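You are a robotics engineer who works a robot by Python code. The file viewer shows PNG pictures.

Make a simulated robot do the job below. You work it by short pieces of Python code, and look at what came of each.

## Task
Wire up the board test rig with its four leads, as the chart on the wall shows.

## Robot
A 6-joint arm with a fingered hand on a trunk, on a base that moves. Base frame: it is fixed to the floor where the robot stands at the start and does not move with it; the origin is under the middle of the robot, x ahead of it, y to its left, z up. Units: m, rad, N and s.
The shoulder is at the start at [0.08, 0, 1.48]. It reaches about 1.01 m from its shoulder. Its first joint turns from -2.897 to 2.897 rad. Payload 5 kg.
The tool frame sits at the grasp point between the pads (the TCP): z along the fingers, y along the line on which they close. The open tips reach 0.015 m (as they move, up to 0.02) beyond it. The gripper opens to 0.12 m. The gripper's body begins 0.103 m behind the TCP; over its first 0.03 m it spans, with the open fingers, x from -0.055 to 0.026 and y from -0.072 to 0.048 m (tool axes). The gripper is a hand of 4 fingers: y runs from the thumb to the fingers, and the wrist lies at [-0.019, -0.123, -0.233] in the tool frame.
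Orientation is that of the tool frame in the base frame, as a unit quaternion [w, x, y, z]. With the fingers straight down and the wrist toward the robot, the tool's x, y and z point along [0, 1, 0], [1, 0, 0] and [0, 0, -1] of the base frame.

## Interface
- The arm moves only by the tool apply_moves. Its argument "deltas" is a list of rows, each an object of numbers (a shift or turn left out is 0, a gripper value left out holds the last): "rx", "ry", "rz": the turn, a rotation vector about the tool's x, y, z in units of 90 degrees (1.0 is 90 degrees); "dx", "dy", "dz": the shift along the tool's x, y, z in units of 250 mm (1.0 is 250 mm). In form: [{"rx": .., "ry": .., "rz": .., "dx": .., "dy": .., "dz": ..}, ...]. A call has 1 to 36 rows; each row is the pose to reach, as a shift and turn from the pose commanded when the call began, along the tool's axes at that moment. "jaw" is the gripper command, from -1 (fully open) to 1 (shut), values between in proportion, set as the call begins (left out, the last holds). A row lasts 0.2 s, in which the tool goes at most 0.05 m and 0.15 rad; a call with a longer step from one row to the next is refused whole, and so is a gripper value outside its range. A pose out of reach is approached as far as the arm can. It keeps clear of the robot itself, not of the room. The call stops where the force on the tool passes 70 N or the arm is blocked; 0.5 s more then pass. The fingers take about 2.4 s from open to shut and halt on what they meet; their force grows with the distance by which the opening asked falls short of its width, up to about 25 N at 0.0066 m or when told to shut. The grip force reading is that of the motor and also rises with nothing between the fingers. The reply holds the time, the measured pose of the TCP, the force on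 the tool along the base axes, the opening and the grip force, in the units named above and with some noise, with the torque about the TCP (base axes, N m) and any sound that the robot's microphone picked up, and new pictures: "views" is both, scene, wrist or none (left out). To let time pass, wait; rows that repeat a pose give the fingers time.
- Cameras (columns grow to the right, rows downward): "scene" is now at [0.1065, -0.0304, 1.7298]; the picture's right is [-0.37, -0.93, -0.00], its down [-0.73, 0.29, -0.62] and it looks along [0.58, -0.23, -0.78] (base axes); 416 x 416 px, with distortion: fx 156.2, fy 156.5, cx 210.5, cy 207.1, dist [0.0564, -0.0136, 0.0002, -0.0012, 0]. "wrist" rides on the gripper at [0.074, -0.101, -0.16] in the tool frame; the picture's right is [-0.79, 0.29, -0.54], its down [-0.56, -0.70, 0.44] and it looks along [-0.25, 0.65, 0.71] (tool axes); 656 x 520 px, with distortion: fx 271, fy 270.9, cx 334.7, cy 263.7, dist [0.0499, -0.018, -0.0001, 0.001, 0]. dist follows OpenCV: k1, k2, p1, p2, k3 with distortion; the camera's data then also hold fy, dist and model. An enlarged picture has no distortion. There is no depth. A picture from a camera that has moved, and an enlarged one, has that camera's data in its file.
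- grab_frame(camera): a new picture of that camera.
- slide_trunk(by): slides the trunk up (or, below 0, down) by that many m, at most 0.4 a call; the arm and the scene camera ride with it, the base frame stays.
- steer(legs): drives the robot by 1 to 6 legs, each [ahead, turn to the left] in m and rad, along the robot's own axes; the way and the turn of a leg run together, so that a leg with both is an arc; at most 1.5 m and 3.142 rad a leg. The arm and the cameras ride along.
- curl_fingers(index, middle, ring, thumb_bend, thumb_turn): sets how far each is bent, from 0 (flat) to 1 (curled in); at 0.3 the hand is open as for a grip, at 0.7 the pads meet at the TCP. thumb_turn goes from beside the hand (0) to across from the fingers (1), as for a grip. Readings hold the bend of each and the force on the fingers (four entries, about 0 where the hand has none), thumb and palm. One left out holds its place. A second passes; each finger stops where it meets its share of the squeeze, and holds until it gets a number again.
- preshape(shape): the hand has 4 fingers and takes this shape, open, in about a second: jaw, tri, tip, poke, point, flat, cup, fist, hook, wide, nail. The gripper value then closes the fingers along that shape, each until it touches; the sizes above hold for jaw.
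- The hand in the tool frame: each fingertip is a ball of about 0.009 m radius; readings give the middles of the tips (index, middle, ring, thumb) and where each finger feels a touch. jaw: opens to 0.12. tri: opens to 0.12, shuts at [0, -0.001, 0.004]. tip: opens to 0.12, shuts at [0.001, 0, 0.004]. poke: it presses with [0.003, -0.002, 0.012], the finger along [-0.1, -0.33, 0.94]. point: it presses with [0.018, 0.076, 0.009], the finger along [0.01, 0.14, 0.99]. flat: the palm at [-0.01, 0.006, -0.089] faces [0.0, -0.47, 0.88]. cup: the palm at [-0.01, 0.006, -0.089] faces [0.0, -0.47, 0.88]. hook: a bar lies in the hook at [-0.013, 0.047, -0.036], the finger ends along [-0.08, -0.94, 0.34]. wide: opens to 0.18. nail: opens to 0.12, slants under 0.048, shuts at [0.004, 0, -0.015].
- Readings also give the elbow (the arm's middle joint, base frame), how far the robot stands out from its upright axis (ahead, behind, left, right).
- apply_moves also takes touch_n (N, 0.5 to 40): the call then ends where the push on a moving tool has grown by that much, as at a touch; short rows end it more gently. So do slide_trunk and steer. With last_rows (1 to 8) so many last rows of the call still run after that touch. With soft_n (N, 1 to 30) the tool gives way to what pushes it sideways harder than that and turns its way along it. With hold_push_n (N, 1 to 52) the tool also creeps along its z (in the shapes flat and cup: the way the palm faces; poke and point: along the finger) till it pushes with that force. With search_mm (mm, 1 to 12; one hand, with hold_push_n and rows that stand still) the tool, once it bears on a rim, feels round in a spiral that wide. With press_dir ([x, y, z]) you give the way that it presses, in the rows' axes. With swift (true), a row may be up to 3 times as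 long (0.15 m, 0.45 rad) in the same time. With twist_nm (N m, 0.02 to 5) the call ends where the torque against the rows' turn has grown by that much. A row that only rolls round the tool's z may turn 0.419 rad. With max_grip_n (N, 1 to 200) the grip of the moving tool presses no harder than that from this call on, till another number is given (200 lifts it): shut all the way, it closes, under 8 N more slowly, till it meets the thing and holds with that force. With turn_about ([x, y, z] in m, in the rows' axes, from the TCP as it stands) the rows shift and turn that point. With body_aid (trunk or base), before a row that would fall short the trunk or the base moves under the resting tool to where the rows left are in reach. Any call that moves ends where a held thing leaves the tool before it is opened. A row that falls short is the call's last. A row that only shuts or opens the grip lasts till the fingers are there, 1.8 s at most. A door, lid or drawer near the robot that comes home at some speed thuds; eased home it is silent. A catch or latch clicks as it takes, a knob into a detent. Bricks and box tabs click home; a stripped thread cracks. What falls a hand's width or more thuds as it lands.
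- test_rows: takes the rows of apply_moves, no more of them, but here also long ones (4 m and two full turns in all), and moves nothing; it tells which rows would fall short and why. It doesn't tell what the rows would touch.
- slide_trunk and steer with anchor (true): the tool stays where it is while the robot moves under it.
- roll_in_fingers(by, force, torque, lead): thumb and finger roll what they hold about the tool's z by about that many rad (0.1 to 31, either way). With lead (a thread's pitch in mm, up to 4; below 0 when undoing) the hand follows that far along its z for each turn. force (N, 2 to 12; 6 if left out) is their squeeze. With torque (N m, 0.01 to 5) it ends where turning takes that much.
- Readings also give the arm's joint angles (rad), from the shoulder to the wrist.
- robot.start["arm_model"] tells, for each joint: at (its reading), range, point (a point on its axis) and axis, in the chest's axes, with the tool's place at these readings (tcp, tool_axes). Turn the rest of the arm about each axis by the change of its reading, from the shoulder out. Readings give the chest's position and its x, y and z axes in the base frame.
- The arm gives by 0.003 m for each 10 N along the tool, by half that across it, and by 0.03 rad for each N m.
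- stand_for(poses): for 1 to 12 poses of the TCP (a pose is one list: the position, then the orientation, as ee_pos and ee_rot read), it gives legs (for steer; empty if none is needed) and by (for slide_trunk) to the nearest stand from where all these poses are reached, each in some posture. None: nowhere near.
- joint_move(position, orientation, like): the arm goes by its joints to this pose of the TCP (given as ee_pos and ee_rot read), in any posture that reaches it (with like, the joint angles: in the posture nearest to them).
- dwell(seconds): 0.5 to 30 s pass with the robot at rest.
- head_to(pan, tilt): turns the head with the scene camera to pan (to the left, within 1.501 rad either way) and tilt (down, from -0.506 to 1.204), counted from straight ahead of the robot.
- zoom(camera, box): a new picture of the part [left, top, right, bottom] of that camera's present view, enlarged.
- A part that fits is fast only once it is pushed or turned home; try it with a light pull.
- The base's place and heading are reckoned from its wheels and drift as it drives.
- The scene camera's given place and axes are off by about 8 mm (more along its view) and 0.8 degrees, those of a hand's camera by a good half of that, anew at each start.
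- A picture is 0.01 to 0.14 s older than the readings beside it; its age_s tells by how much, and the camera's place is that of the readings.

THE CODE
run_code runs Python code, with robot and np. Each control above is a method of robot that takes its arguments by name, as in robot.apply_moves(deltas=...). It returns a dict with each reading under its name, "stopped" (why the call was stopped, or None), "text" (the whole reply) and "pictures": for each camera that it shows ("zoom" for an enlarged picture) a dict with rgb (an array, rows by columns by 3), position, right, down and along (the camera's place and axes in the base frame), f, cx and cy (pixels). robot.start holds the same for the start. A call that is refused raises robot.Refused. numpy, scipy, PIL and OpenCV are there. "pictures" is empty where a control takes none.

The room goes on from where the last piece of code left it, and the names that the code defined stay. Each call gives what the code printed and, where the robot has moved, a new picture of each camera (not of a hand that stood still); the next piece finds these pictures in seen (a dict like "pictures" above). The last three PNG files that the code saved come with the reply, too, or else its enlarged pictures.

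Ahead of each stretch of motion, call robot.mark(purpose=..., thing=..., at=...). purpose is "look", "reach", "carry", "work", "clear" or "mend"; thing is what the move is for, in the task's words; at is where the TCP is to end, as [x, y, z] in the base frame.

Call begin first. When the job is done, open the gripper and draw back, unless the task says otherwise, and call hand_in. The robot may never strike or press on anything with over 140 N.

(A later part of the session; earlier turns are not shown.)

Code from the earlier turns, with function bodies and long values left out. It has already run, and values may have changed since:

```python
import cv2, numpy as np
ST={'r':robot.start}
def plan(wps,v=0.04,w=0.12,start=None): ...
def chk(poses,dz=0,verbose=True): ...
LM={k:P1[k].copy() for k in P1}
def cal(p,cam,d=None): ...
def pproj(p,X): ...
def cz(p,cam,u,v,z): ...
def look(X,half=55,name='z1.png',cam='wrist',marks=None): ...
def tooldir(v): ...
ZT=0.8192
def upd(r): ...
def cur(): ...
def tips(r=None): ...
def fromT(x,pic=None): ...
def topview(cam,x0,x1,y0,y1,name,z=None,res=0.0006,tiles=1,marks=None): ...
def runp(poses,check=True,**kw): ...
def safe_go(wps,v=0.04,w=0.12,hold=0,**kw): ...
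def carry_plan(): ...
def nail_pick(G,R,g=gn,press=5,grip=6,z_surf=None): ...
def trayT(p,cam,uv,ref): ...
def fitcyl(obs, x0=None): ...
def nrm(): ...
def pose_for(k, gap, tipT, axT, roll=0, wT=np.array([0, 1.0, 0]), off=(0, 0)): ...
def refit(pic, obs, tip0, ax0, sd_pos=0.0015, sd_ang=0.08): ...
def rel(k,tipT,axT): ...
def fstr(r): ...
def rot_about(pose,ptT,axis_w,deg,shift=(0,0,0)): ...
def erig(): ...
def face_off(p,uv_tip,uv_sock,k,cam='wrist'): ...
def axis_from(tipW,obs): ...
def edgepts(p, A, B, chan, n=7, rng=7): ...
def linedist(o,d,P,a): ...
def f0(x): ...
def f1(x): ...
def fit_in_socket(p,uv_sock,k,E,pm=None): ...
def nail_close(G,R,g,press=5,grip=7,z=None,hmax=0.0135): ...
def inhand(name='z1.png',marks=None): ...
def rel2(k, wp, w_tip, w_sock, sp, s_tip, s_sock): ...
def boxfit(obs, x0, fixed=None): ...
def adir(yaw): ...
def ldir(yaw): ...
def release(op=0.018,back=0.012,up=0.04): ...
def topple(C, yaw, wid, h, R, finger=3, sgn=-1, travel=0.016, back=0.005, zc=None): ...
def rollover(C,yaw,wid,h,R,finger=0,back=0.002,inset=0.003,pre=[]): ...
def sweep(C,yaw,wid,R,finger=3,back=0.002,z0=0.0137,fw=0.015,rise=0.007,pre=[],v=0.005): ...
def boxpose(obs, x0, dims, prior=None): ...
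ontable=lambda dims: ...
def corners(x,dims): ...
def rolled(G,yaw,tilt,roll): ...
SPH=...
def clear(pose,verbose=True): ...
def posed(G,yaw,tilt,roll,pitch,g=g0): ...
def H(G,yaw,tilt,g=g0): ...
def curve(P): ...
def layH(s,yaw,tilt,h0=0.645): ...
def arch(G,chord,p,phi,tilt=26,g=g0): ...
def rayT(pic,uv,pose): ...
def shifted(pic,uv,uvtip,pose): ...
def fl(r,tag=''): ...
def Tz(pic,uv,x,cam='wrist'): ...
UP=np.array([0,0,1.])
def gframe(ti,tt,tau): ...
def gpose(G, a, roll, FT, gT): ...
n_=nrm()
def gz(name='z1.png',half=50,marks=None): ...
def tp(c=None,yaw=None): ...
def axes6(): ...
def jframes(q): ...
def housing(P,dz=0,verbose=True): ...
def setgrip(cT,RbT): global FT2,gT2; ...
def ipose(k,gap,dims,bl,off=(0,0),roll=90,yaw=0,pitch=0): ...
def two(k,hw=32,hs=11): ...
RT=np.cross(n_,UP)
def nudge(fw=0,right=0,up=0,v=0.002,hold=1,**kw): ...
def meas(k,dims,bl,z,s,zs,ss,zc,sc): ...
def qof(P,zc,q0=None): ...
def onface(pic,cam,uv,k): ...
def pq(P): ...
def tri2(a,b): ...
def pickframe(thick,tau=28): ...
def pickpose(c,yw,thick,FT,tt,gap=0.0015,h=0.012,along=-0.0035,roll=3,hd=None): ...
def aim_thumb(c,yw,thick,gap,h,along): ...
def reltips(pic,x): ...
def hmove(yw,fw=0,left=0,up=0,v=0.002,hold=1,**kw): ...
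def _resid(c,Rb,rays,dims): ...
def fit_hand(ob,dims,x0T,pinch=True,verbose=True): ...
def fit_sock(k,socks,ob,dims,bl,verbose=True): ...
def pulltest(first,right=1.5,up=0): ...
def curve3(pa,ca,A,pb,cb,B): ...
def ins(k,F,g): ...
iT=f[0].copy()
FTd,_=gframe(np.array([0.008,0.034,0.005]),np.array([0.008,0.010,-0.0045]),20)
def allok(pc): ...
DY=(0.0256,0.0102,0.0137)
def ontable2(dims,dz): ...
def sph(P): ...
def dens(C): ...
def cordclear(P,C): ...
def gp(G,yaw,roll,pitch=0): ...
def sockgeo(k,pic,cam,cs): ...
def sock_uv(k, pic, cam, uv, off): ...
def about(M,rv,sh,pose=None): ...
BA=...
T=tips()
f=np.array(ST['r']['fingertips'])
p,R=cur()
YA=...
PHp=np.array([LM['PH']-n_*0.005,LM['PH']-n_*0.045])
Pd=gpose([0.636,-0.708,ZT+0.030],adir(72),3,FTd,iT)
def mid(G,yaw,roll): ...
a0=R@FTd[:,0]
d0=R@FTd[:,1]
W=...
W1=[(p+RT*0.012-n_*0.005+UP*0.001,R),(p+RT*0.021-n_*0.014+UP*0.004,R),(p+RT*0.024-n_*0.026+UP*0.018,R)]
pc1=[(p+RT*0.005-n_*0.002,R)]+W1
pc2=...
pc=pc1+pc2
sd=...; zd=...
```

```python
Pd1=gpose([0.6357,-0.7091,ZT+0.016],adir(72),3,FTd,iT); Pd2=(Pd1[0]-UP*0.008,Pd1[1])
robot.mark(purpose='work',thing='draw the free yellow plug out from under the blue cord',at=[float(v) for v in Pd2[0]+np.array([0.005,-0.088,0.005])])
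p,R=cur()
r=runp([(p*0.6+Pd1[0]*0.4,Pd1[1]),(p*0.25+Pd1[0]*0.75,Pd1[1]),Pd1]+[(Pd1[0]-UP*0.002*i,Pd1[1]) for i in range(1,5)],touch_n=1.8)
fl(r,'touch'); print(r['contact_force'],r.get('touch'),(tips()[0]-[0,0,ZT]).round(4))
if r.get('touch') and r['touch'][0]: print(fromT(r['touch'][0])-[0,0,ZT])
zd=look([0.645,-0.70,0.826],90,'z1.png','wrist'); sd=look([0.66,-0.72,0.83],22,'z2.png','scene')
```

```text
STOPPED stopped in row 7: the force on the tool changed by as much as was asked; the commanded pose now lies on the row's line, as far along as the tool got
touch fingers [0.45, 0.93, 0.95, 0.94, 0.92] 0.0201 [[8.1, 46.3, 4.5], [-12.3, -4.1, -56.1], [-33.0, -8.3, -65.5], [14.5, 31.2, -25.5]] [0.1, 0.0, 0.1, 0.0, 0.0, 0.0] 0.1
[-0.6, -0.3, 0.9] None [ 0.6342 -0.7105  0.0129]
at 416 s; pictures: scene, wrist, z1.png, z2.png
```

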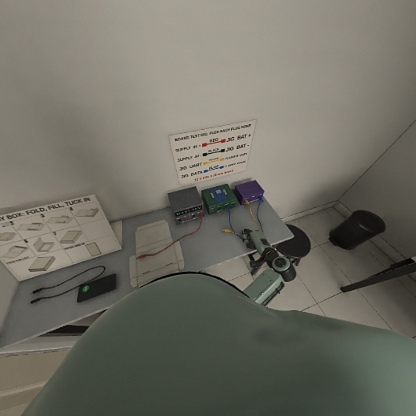

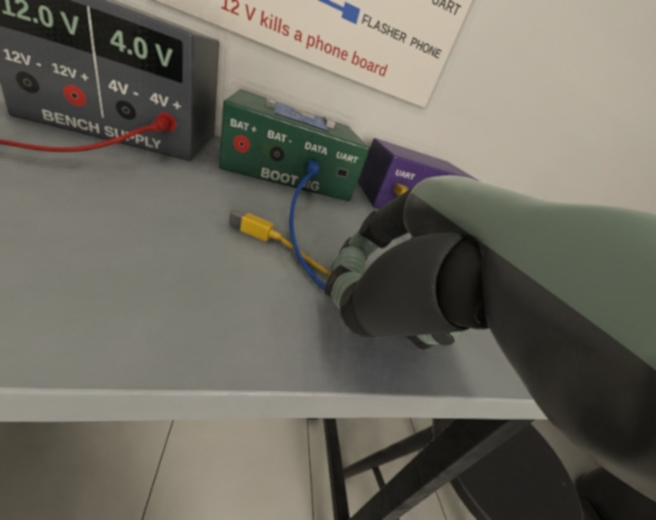

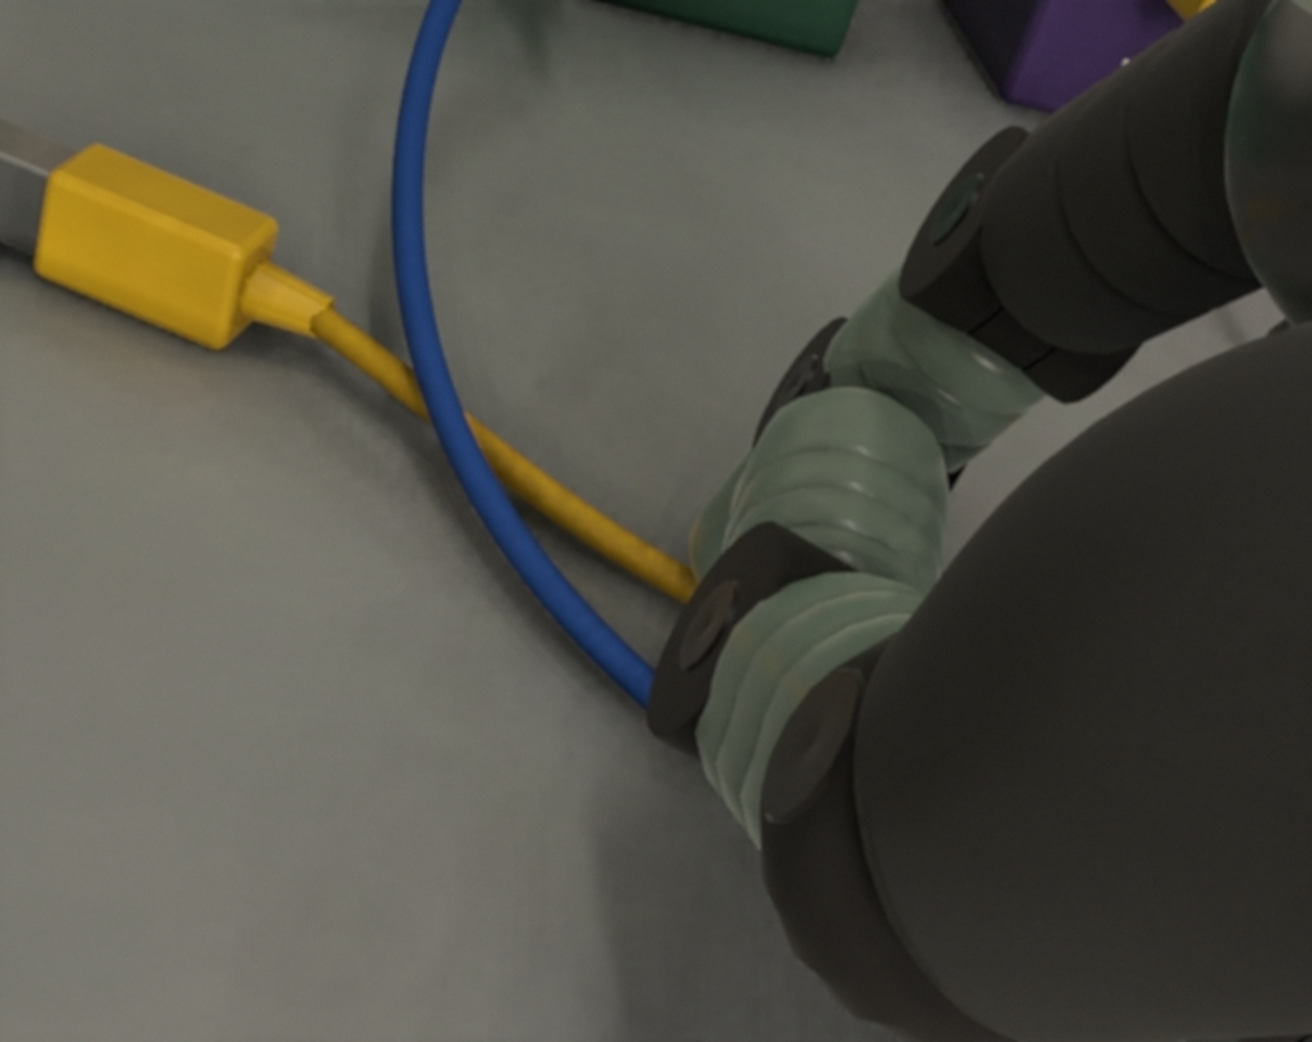

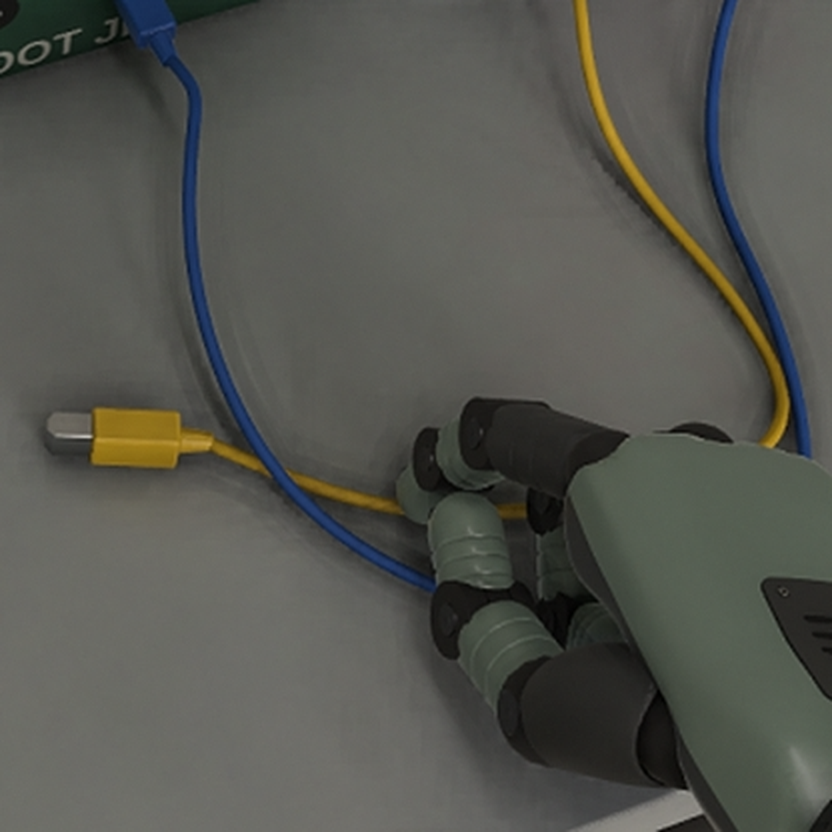

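```python
p,R=cur()
pc=[(p,R)]*3+plan([(p+np.array([-0.002,-0.015,0]),R),(p+np.array([0.002,-0.05,0]),R),(p+np.array([0.009,-0.086,0]),R)],v=0.007)
chk(pc)
r=runp(pc,hold_push_n=2.5,press_dir=tooldir(-UP)); fl(r,'drag'); print(r['contact_force'],r.get('touch'),(tips()[0]-[0,0,ZT]).round(4))
zd=look([0.655,-0.73,0.826],90,'z1.png','wrist'); sd=look([0.66,-0.75,0.83],22,'z2.png','scene')
```

```text
n 17 worst 0.0 min [ 1.3  -0.04  1.59  0.94 -1.43 -0.82] max [ 1.32  0.17  1.84  0.95 -1.42 -0.77] end [ 1.32  0.17  1.59  0.95 -1.42 -0.82]
drag fingers [0.45, 0.93, 0.95, 0.94, 0.92] 0.0201 [[8.5, 47.5, 4.6], [-12.3, -4.1, -56.1], [-33.0, -8.3, -65.5], [14.5, 31.2, -25.5]] [0.1, 0.0, 0.0, 0.1, 0.0, 0.0] 0.1
[0.0, 0.3, 3.4] None [ 0.6458 -0.7946  0.0121]
at 420 s; pictures: scene, wrist, z1.png, z2.png
```

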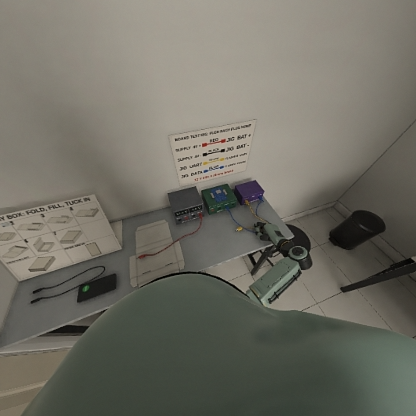

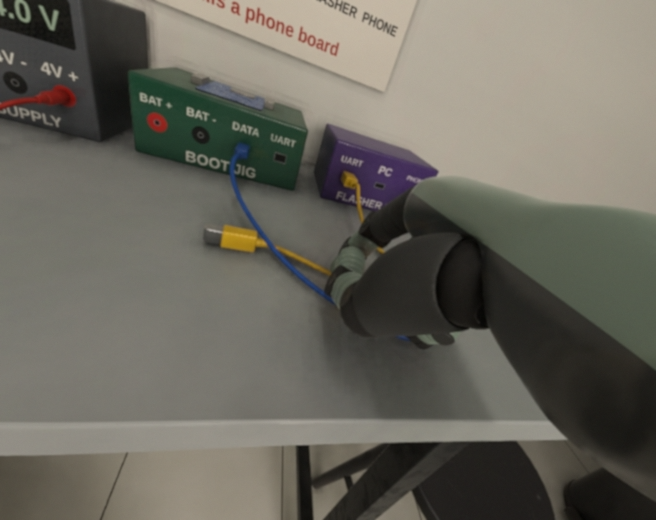

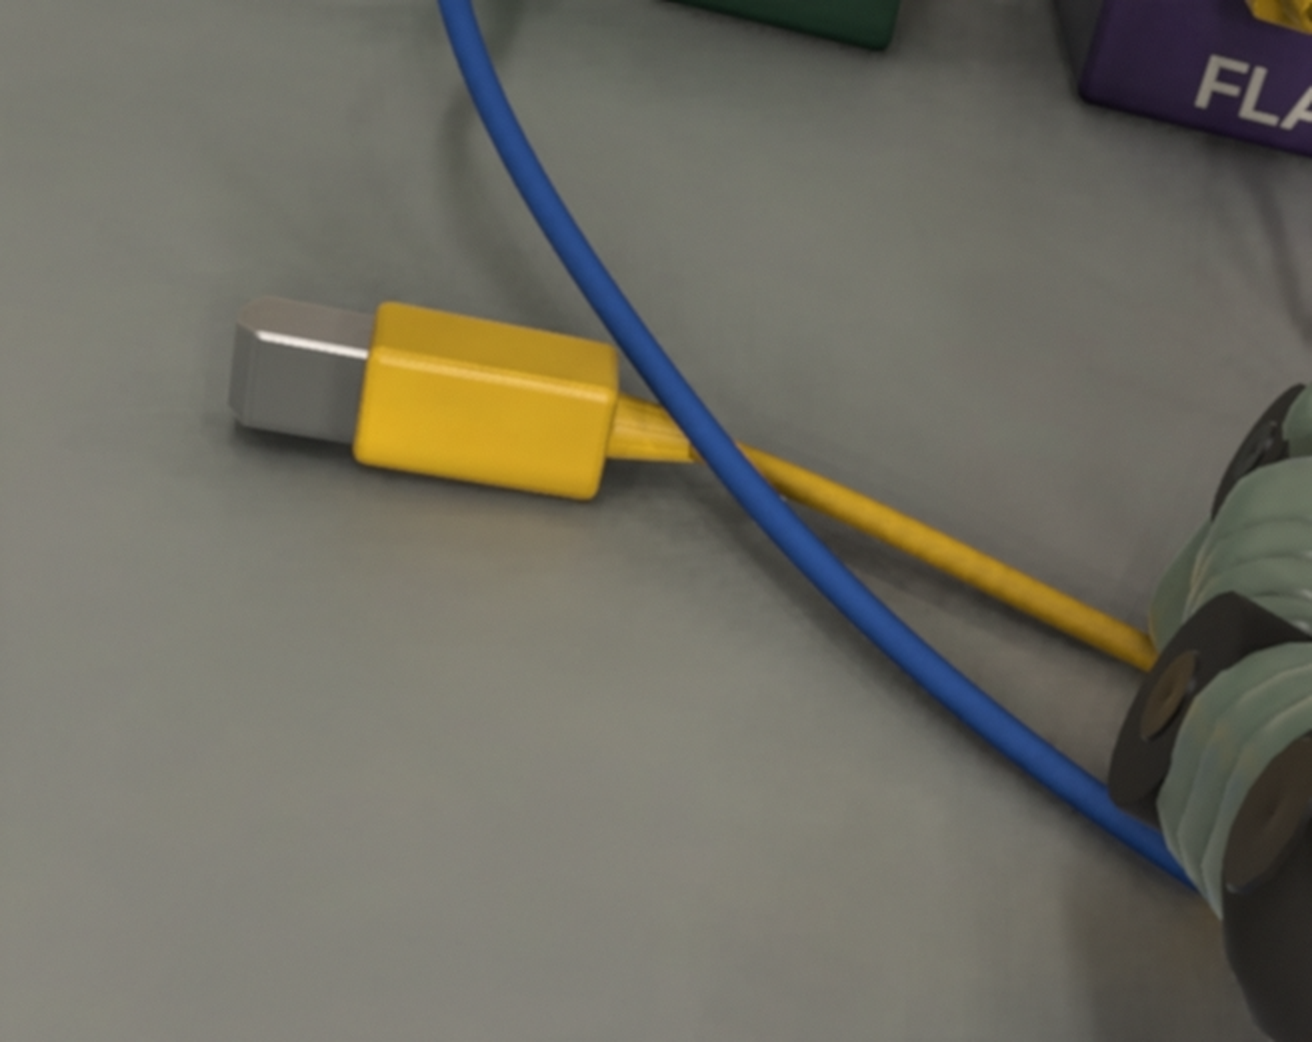

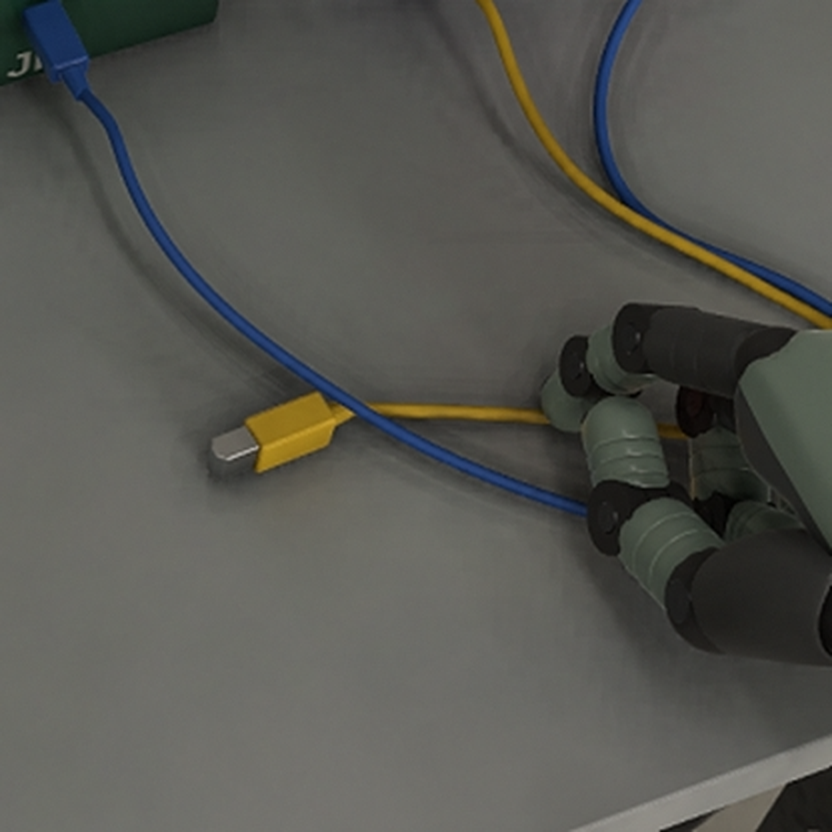

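```python
wc=look([0.72,-0.73,0.84],110,'z1.png','wrist')
xy2,Rb=boxpose([(zd,'wrist',(383,301),(1,-1,1)),(zd,'wrist',(372,352),(1,1,1)),(zd,'wrist',(353,462),(1,1,-1)),(zd,'wrist',(617,345),(-1,-1,1)),(zd,'wrist',(596,502),(-1,1,-1)),
   (sd,'scene',(245,418),(1,-1,1)),(sd,'scene',(256,473),(1,1,-1)),(sd,'scene',(320,391),(-1,-1,1)),(sd,'scene',(330,445),(-1,1,-1))],[0.665,-0.71,ZT+0.007,np.radians(88),0,0],DY,ontable(DY))
BA=curve3(sd,'scene',[(160,235),(195,280),(240,323),(290,364),(330,392),(370,418),(420,445),(480,475),(550,502)],zd,'wrist',[(440,-60),(456,5),(490,105),(560,240),(640,350),(730,465),(830,580),(950,695),(1080,795),(1185,875)])
C=curve3(sd,'scene',[(390,410),(450,413),(530,416)],zd,'wrist',[(740,455),(850,508),(1000,582),(1150,652)])
```

```text
centre [ 0.672  -0.7124] z-ZT 8.1 yaw,pitch,roll [91.4  2.8  0.6] rms 0.81
(160, 235) [ 0.7733 -0.7294] h -34.2 e 0.0
(195, 280) [ 0.7373 -0.7189] h -4.3 e 0.0
(240, 323) [ 0.6931 -0.7034] h 44.3 e 0.0
(290, 364) [ 0.6898 -0.7231] h 13.6 e 0.0
(330, 392) [ 0.6766 -0.7292] h 13.3 e 0.0
(370, 418) [ 0.6654 -0.7369] h 10.5 e 0.0
(420, 445) [ 0.6539 -0.7484] h 4.7 e 0.0
(480, 475) [ 0.6389 -0.7602] h 2.6 e 0.0
(550, 502) [ 0.6232 -0.7747] h 1.8 e 0.0
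(390, 410) [ 0.6666 -0.7451] h 7.6 e 0.0
(450, 413) [ 0.6595 -0.7621] h 5.2 e 0.0
(530, 416) [ 0.6503 -0.785 ] h 2.2 e 0.0
at 420 s; pictures: z1.png
```

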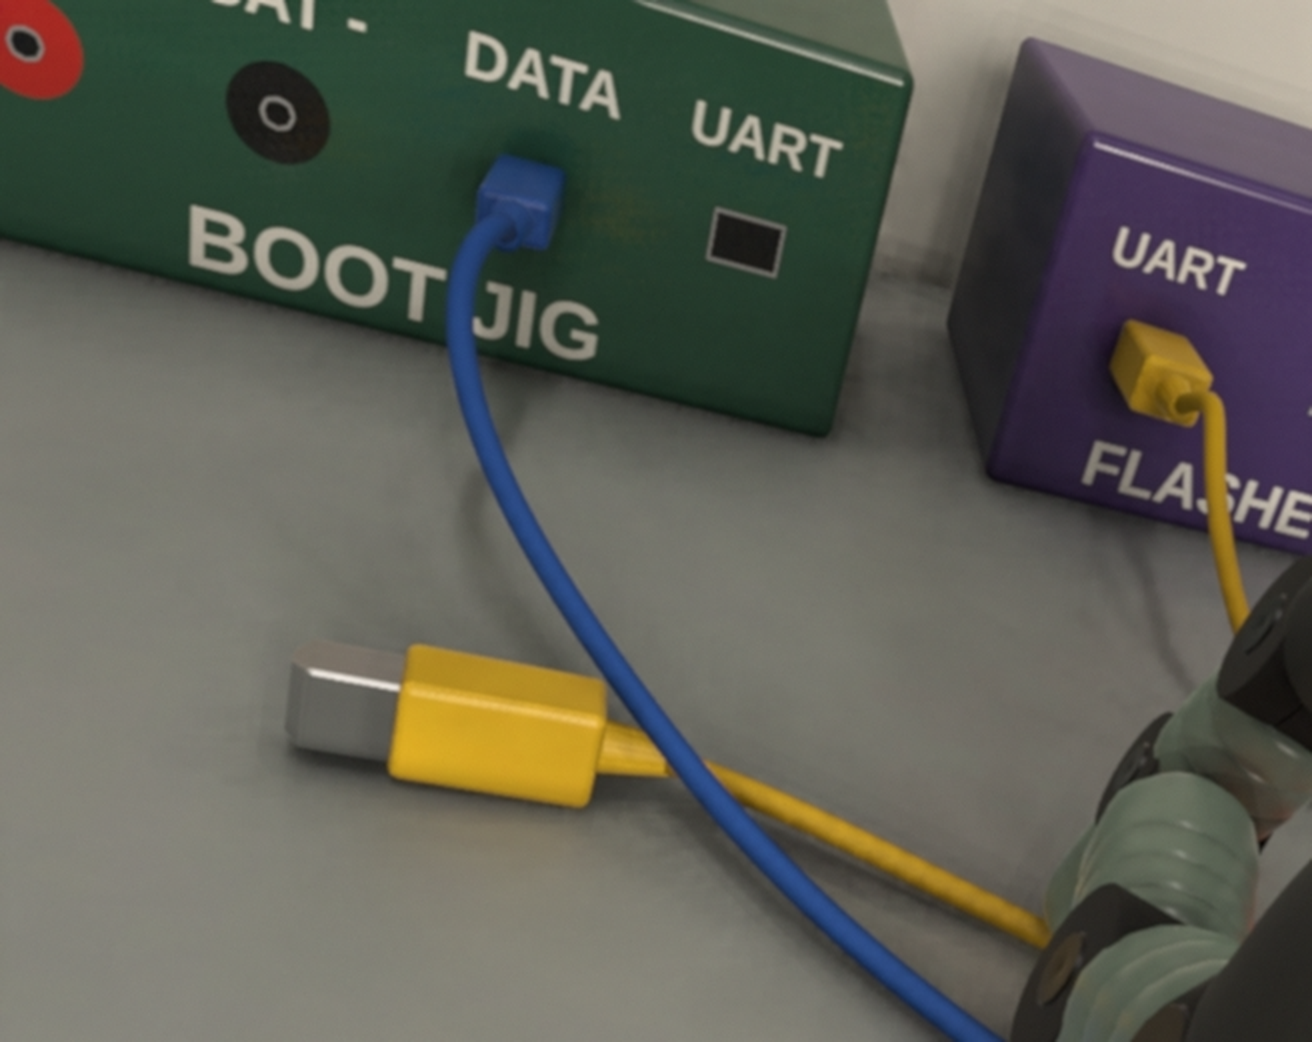

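```python
p,R=cur()
pc=plan([(p+np.array([0.036,-0.002,0]),R)],v=0.006)
r=runp(pc,hold_push_n=2.5,press_dir=tooldir(-UP)); fl(r,'drag'); print(r['contact_force'],r.get('touch'),(tips()[0]-[0,0,ZT]).round(4))
zd=look([0.70,-0.735,0.83],100,'z1.png','wrist'); sd=look([0.69,-0.76,0.83],24,'z2.png','scene')
```

```text
drag fingers [0.45, 0.93, 0.95, 0.94, 0.92] 0.0194 [[7.7, 45.8, 4.3], [-12.3, -4.1, -56.1], [-33.0, -8.3, -65.5], [14.5, 31.2, -25.5]] [0.1, 0.1, 0.0, 0.0, 0.0, 0.0] 0.0
[-1.5, 0.8, 2.3] None [ 0.6801 -0.7979  0.0135]
at 422 s; pictures: scene, wrist, z1.png, z2.png
```

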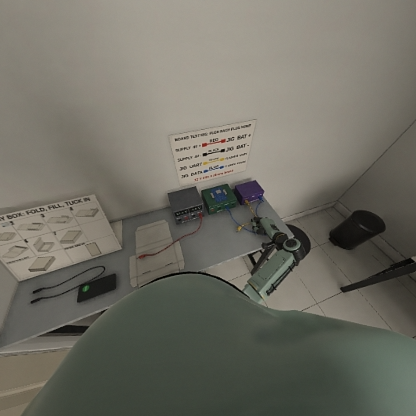

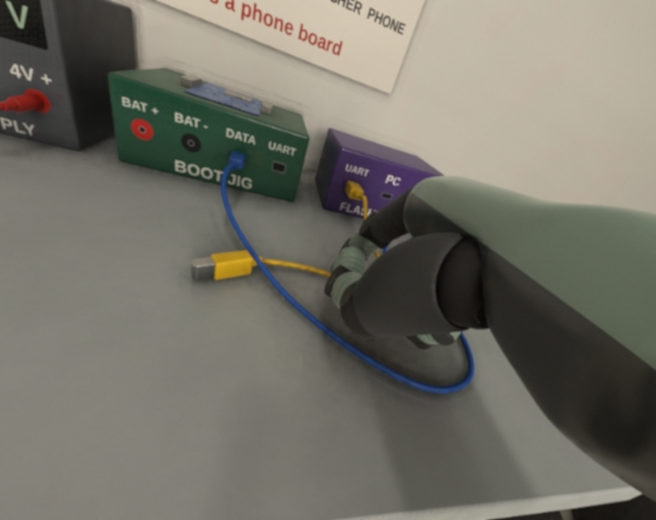

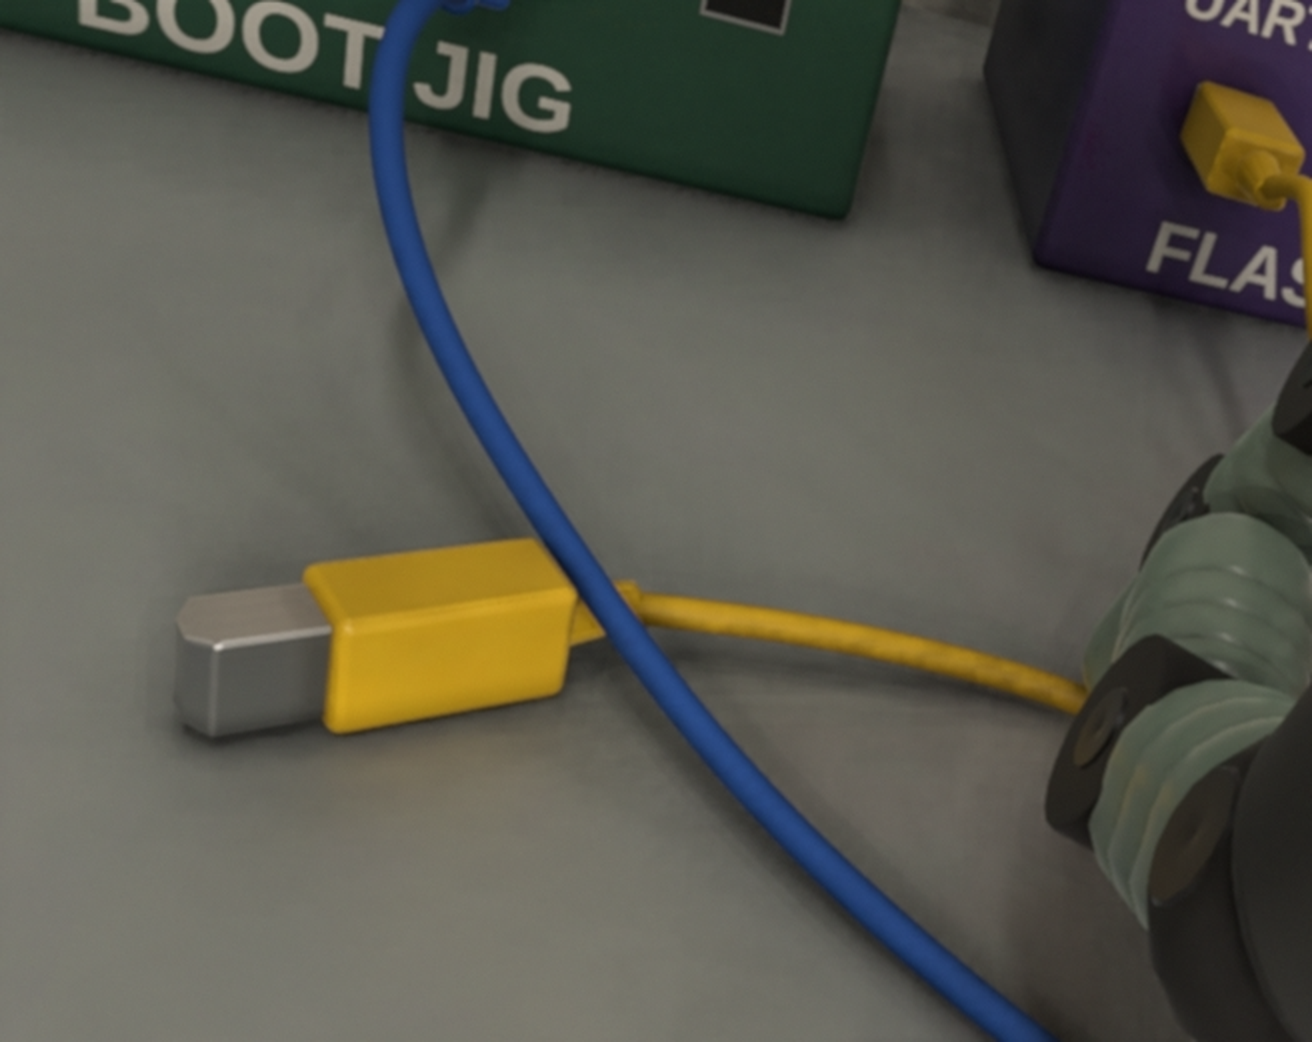

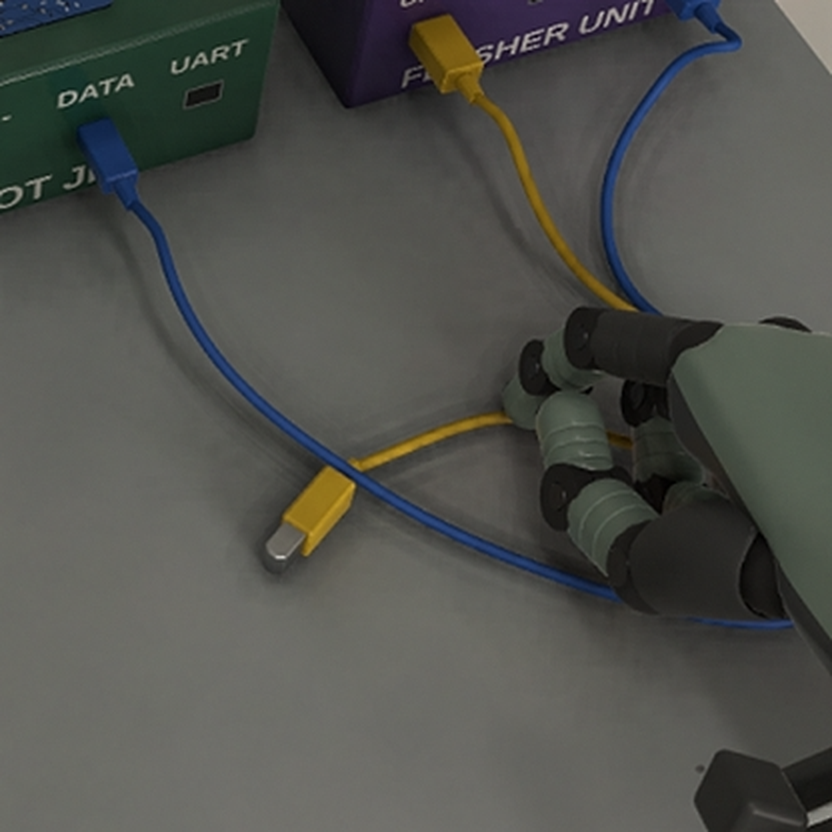

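```python
xy2,Rb=boxpose([(zd,'wrist',(303,567),(1,-1,1)),(zd,'wrist',(335,627),(1,1,1)),(zd,'wrist',(328,735),(1,1,-1)),(zd,'wrist',(535,537),(-1,-1,1)),(zd,'wrist',(577,590),(-1,1,1)),(zd,'wrist',(561,692),(-1,1,-1)),
   (sd,'scene',(281,516),(1,-1,1)),(sd,'scene',(306,558),(1,1,-1)),(sd,'scene',(328,464),(-1,-1,1)),(sd,'scene',(351,505),(-1,1,-1))],[0.665,-0.715,ZT+0.007,np.radians(118),0,0],DY,ontable(DY))
ttP=np.array([0.0111,0.0090,-0.0045]); 
def pickframe2(thick,tt,tau=28):
    ti=np.array([0.0080,0,0.0052]); L=thick+0.0168; ti[1]=tt[1]+np.sqrt(L**2-(ti[0]-tt[0])**2-(ti[2]-tt[2])**2)
    FT,g=gframe(ti,tt,tau); return FT,tt
FT,ttT=pickframe2(0.0102,ttP)
for yw in (90,100,110,120,130):
    P=pickpose(xy2,yw,0.0102,FT,ttT,gap=0.003,h=0.014,along=-0.003,roll=5.5)
    print(yw,end=' '); chk(plan([P])); 
sph(P)
f=topview('scene',0.50,0.88,-1.0,-0.55,'z2.png',res=0.00045)
```

```text
centre [ 0.6744 -0.7125] z-ZT 8.8 yaw,pitch,roll [116.6   0.8   3.8] rms 0.96
90 n 5 worst 0.0 min [ 1.2   0.22  1.34  0.95 -1.67 -0.94] max [ 1.24  0.33  1.53  1.05 -1.4  -0.8 ] end [ 1.2   0.33  1.34  1.05 -1.67 -0.94]
100 n 7 worst 0.0 min [ 1.17  0.22  1.16  0.95 -1.76 -1.07] max [ 1.25  0.44  1.53  1.04 -1.39 -0.81] end [ 1.17  0.44  1.16  1.04 -1.76 -1.07]
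110 n 8 worst 0.0 min [ 1.14  0.22  0.95  0.95 -1.84 -1.22] max [ 1.25  0.57  1.52  1.02 -1.4  -0.81] end [ 1.14  0.57  0.95  1.01 -1.84 -1.22]
120 n 10 worst 0.0 min [ 1.1   0.22  0.68  0.94 -1.89 -1.4 ] max [ 1.25  0.71  1.52  1.01 -1.39 -0.81] end [ 1.1   0.71  0.68  0.94 -1.89 -1.4 ]
130 n 11 worst 0.0048 min [ 1.06  0.23  0.21  0.82 -1.87 -1.68] max [ 1.25  0.95  1.52  1.01 -1.4  -0.82] end [ 1.06  0.95  0.21  0.82 -1.82 -1.68]
  iTip [ 0.691 -0.703] bottom h 4
  iDIP [ 0.693 -0.71 ] bottom h 14
  iPIP [ 0.702 -0.719] bottom h 39
  iMCP [ 0.694 -0.749] bottom h 70
  tTip [ 0.659 -0.724] bottom h 25
   tIP [ 0.651 -0.749] bottom h 15
  tMCP [ 0.639 -0.777] bottom h 27
  mPIP [ 0.698 -0.748] bottom h 26
  rPIP [ 0.708 -0.77 ] bottom h 17
  mDIP [ 0.676 -0.765] bottom h 22
  rDIP [ 0.689 -0.786] bottom h 18
  rMCP [ 0.726 -0.793] bottom h 51
 tBase [ 0.633 -0.818] bottom h 50
   cam [ 0.552 -0.832] bottom h 118
  cuff [ 0.632 -0.873] bottom h 71
 wrist [ 0.599 -0.943] bottom h 99
at 422 s; pictures: z2.png
```

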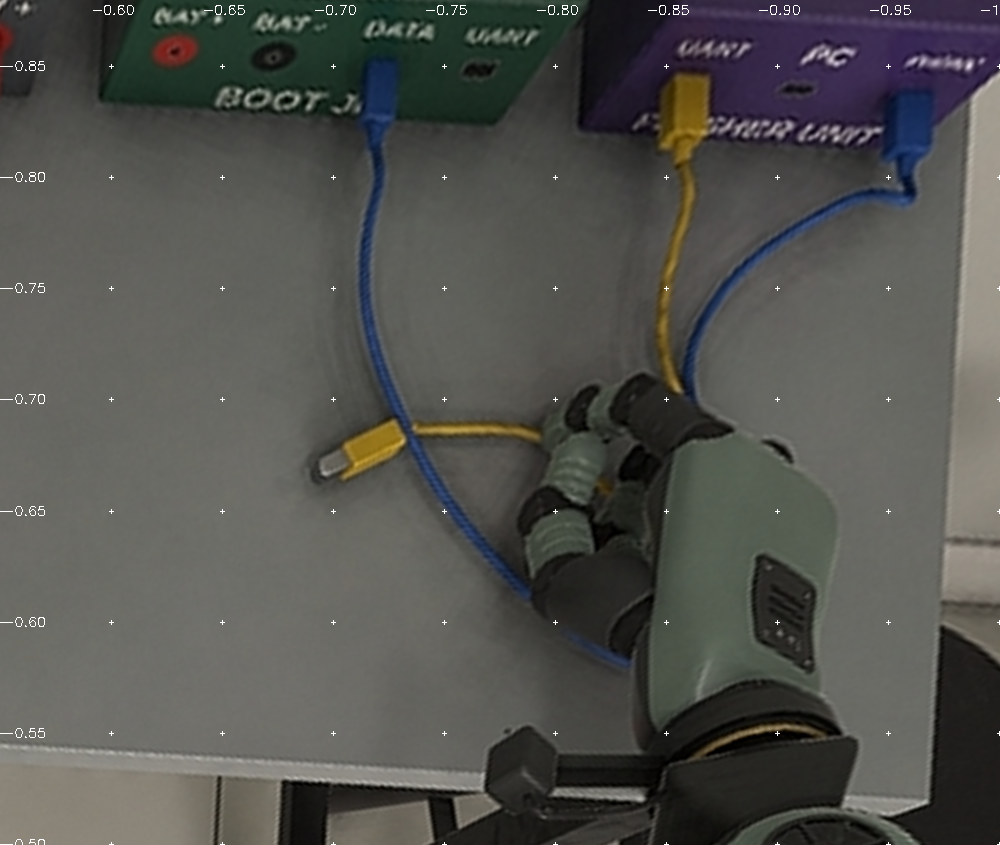

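```python
p,R=cur()
Pp=pickpose(xy2,112,0.0102,FT,ttT,gap=0.003,h=0.014,along=-0.003,roll=5.5)
Ph=(Pp[0]+UP*0.030,Pp[1])
robot.mark(purpose='reach',thing='free yellow plug',at=[float(v) for v in Pp[0]])
pc=plan([(p+UP*0.016+np.array([-0.002,0.004,0]),R),gpose([0.684,-0.76,ZT+0.045],adir(90),4,FTd,iT),Ph],v=0.025,w=0.12)
for P in pc: clear(P); print((P[0]+P[1]@iT).round(3))
if allok(pc):
    r=runp(pc,max_grip_n=6)
    fl(robot.curl_fingers(index=0.47,thumb_bend=0.795,thumb_turn=0.945),'set')
    zd=look([0.675,-0.715,0.828],60,'z1.png','wrist'); sd=look([0.68,-0.73,0.83],18,'z2.png','scene')
```

```text
table iTip 14  box iTip 131 [ 0.679 -0.795  0.844]
table iTip 26  box iTip 132 [ 0.68  -0.784  0.856]
table iTip 32  box iPIP 130 [ 0.682 -0.771  0.863]
table iTip 34  box iPIP 127 [ 0.684 -0.758  0.864]
table iTip 34  box iPIP 123 [ 0.686 -0.746  0.864]
table iTip 34  box iPIP 120 [ 0.689 -0.734  0.864]
table iTip 34  box iPIP 116 [ 0.692 -0.722  0.864]
table iTip 34  box rMCP 110 [ 0.694 -0.712  0.864]
table iTip 34  box rMCP 105 [ 0.695 -0.708  0.864]
every row is in reach
set fingers [0.47, 0.93, 0.95, 0.82, 0.92] 0.0184 [[8.2, 44.2, 5.9], [-12.3, -4.1, -56.1], [-33.0, -8.3, -65.5], [14.0, 15.9, -14.1]] [0.0, 0.1, 0.1, 0.0, 0.0, 0.1] 0.0
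at 425 s; pictures: scene, wrist, z1.png, z2.png
```

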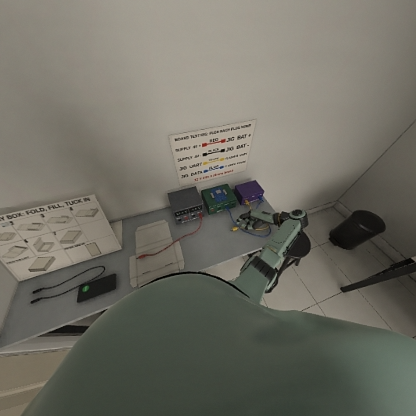

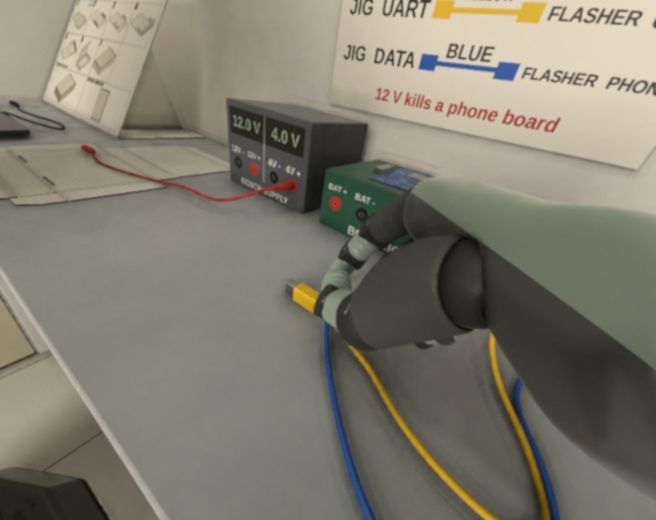

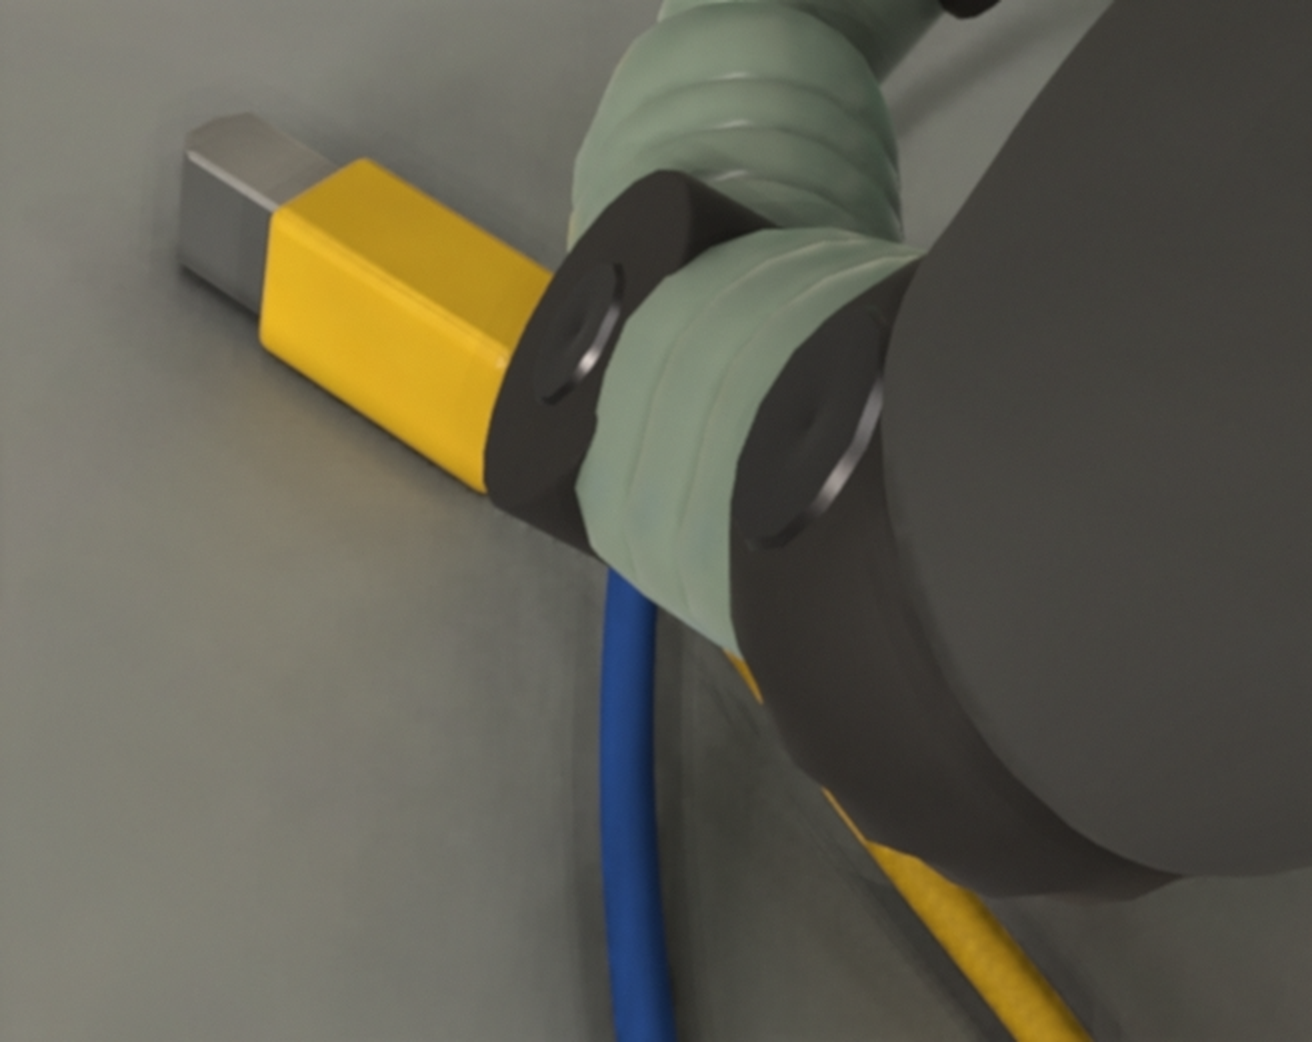

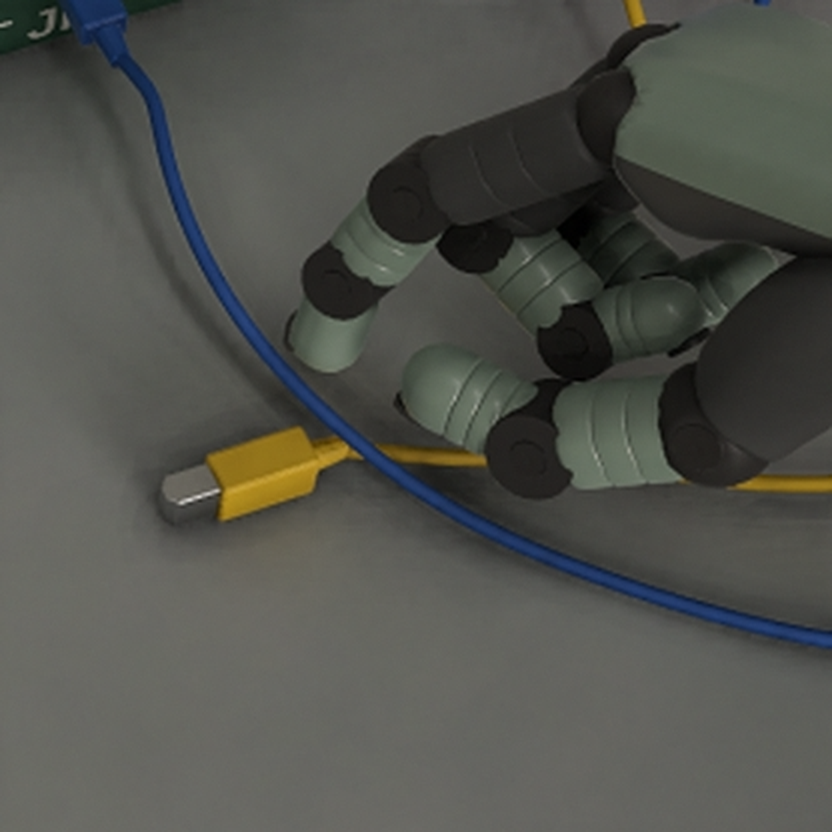

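```python
xy2,Rb=boxpose([(zd,'wrist',(363,156),(1,-1,1)),(zd,'wrist',(273,212),(1,1,1)),(zd,'wrist',(259,343),(1,1,-1)),(zd,'wrist',(503,363),(-1,1,1)),
   (sd,'scene',(205,455),(1,-1,1)),(sd,'scene',(220,522),(1,1,-1)),(sd,'scene',(303,425),(-1,-1,1)),(sd,'scene',(313,493),(-1,1,-1))],[0.67,-0.70,ZT+0.007,np.radians(88),0,0],DY,ontable(DY))
for uv,h in (((200,260),32),((250,340),23),((300,392),17),((350,440),13),((400,478),9),((500,538),3)): print(cz(sd,'scene',*uv,ZT+h*1e-3).round(4))
ywY=np.degrees(xy2[3])
P=pickpose(xy2,ywY,0.0102,FT,ttT,gap=0.003,h=0.014,along=-0.004,roll=5.5)
SPH['iTip']=((0.008,0.044,0.005),0.009); SPH['tTip']=(tuple(ttT),0.009)
sph(P); chk(plan([P]))
print(robot.grab_frame(camera='wrist').get('fingertips'))
```

```text
centre [ 0.682  -0.6876] z-ZT 7.9 yaw,pitch,roll [83.4 -2.1  0.6] rms 0.68
[ 0.7305 -0.6946  0.8512]
[ 0.7097 -0.6983  0.8422]
[ 0.6946 -0.7047  0.8362]
[ 0.6797 -0.7109  0.8322]
[ 0.6673 -0.7183  0.8282]
[ 0.6458 -0.7347  0.8222]
  iTip [ 0.701 -0.695] bottom h 5
  iDIP [ 0.696 -0.7  ] bottom h 14
  iPIP [ 0.697 -0.713] bottom h 39
  iMCP [ 0.669 -0.728] bottom h 70
  tTip [ 0.665 -0.69 ] bottom h 5
   tIP [ 0.639 -0.697] bottom h 15
  tMCP [ 0.611 -0.707] bottom h 27
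  mPIP [ 0.672 -0.73 ] bottom h 26
  rPIP [ 0.664 -0.752] bottom h 17
  mDIP [ 0.645 -0.726] bottom h 22
  rDIP [ 0.639 -0.749] bottom h 18
  rMCP [ 0.659 -0.781] bottom h 51
 tBase [ 0.577 -0.73 ] bottom h 50
   cam [ 0.511 -0.682] bottom h 118
  cuff [ 0.536 -0.769] bottom h 71
 wrist [ 0.463 -0.792] bottom h 99
n 6 worst 0.0 min [ 1.14  0.2   1.09  1.03 -1.88 -1.12] max [ 1.17  0.53  1.51  1.06 -1.57 -0.82] end [ 1.17  0.2   1.51  1.04 -1.57 -0.82]
None
at 425 s; pictures: none, as the robot has not moved
```

```python
Pa=pickpose(xy2,ywY,0.0102,FT,ttT,gap=0.003,h=0.034,along=0.009,roll=5.5)
Pb=pickpose(xy2,ywY,0.0102,FT,ttT,gap=0.003,h=0.019,along=0.007,roll=5.5)
Pc=pickpose(xy2,ywY,0.0102,FT,ttT,gap=0.003,h=0.0165,along=-0.003,roll=5.5)
robot.mark(purpose='reach',thing='free yellow plug',at=[float(v) for v in Pc[0]])
pc=plan([Pa],v=0.02,w=0.12)
r=runp(pc+[pc[-1]]); fl(r,'above'); tp(xy2[:3],ywY)
zd=look(xy2[:3]+UP*0.008,55,'z1.png','wrist'); sd=look(xy2[:3]+UP*0.008,14,'z2.png','scene')
```

```text
above fingers [0.47, 0.93, 0.95, 0.81, 0.92] 0.0191 [[8.2, 44.2, 5.9], [-12.3, -4.1, -56.1], [-33.0, -8.3, -65.5], [14.9, 15.5, -14.1]] [0.1, 0.0, 0.0, 0.0, 0.0, 0.0] 0.1
index along 7.8 left -18.9 h 35.4
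thumb along 6.2 left 14.6 h 47.3
at 427 s; pictures: scene, wrist, z1.png, z2.png
```

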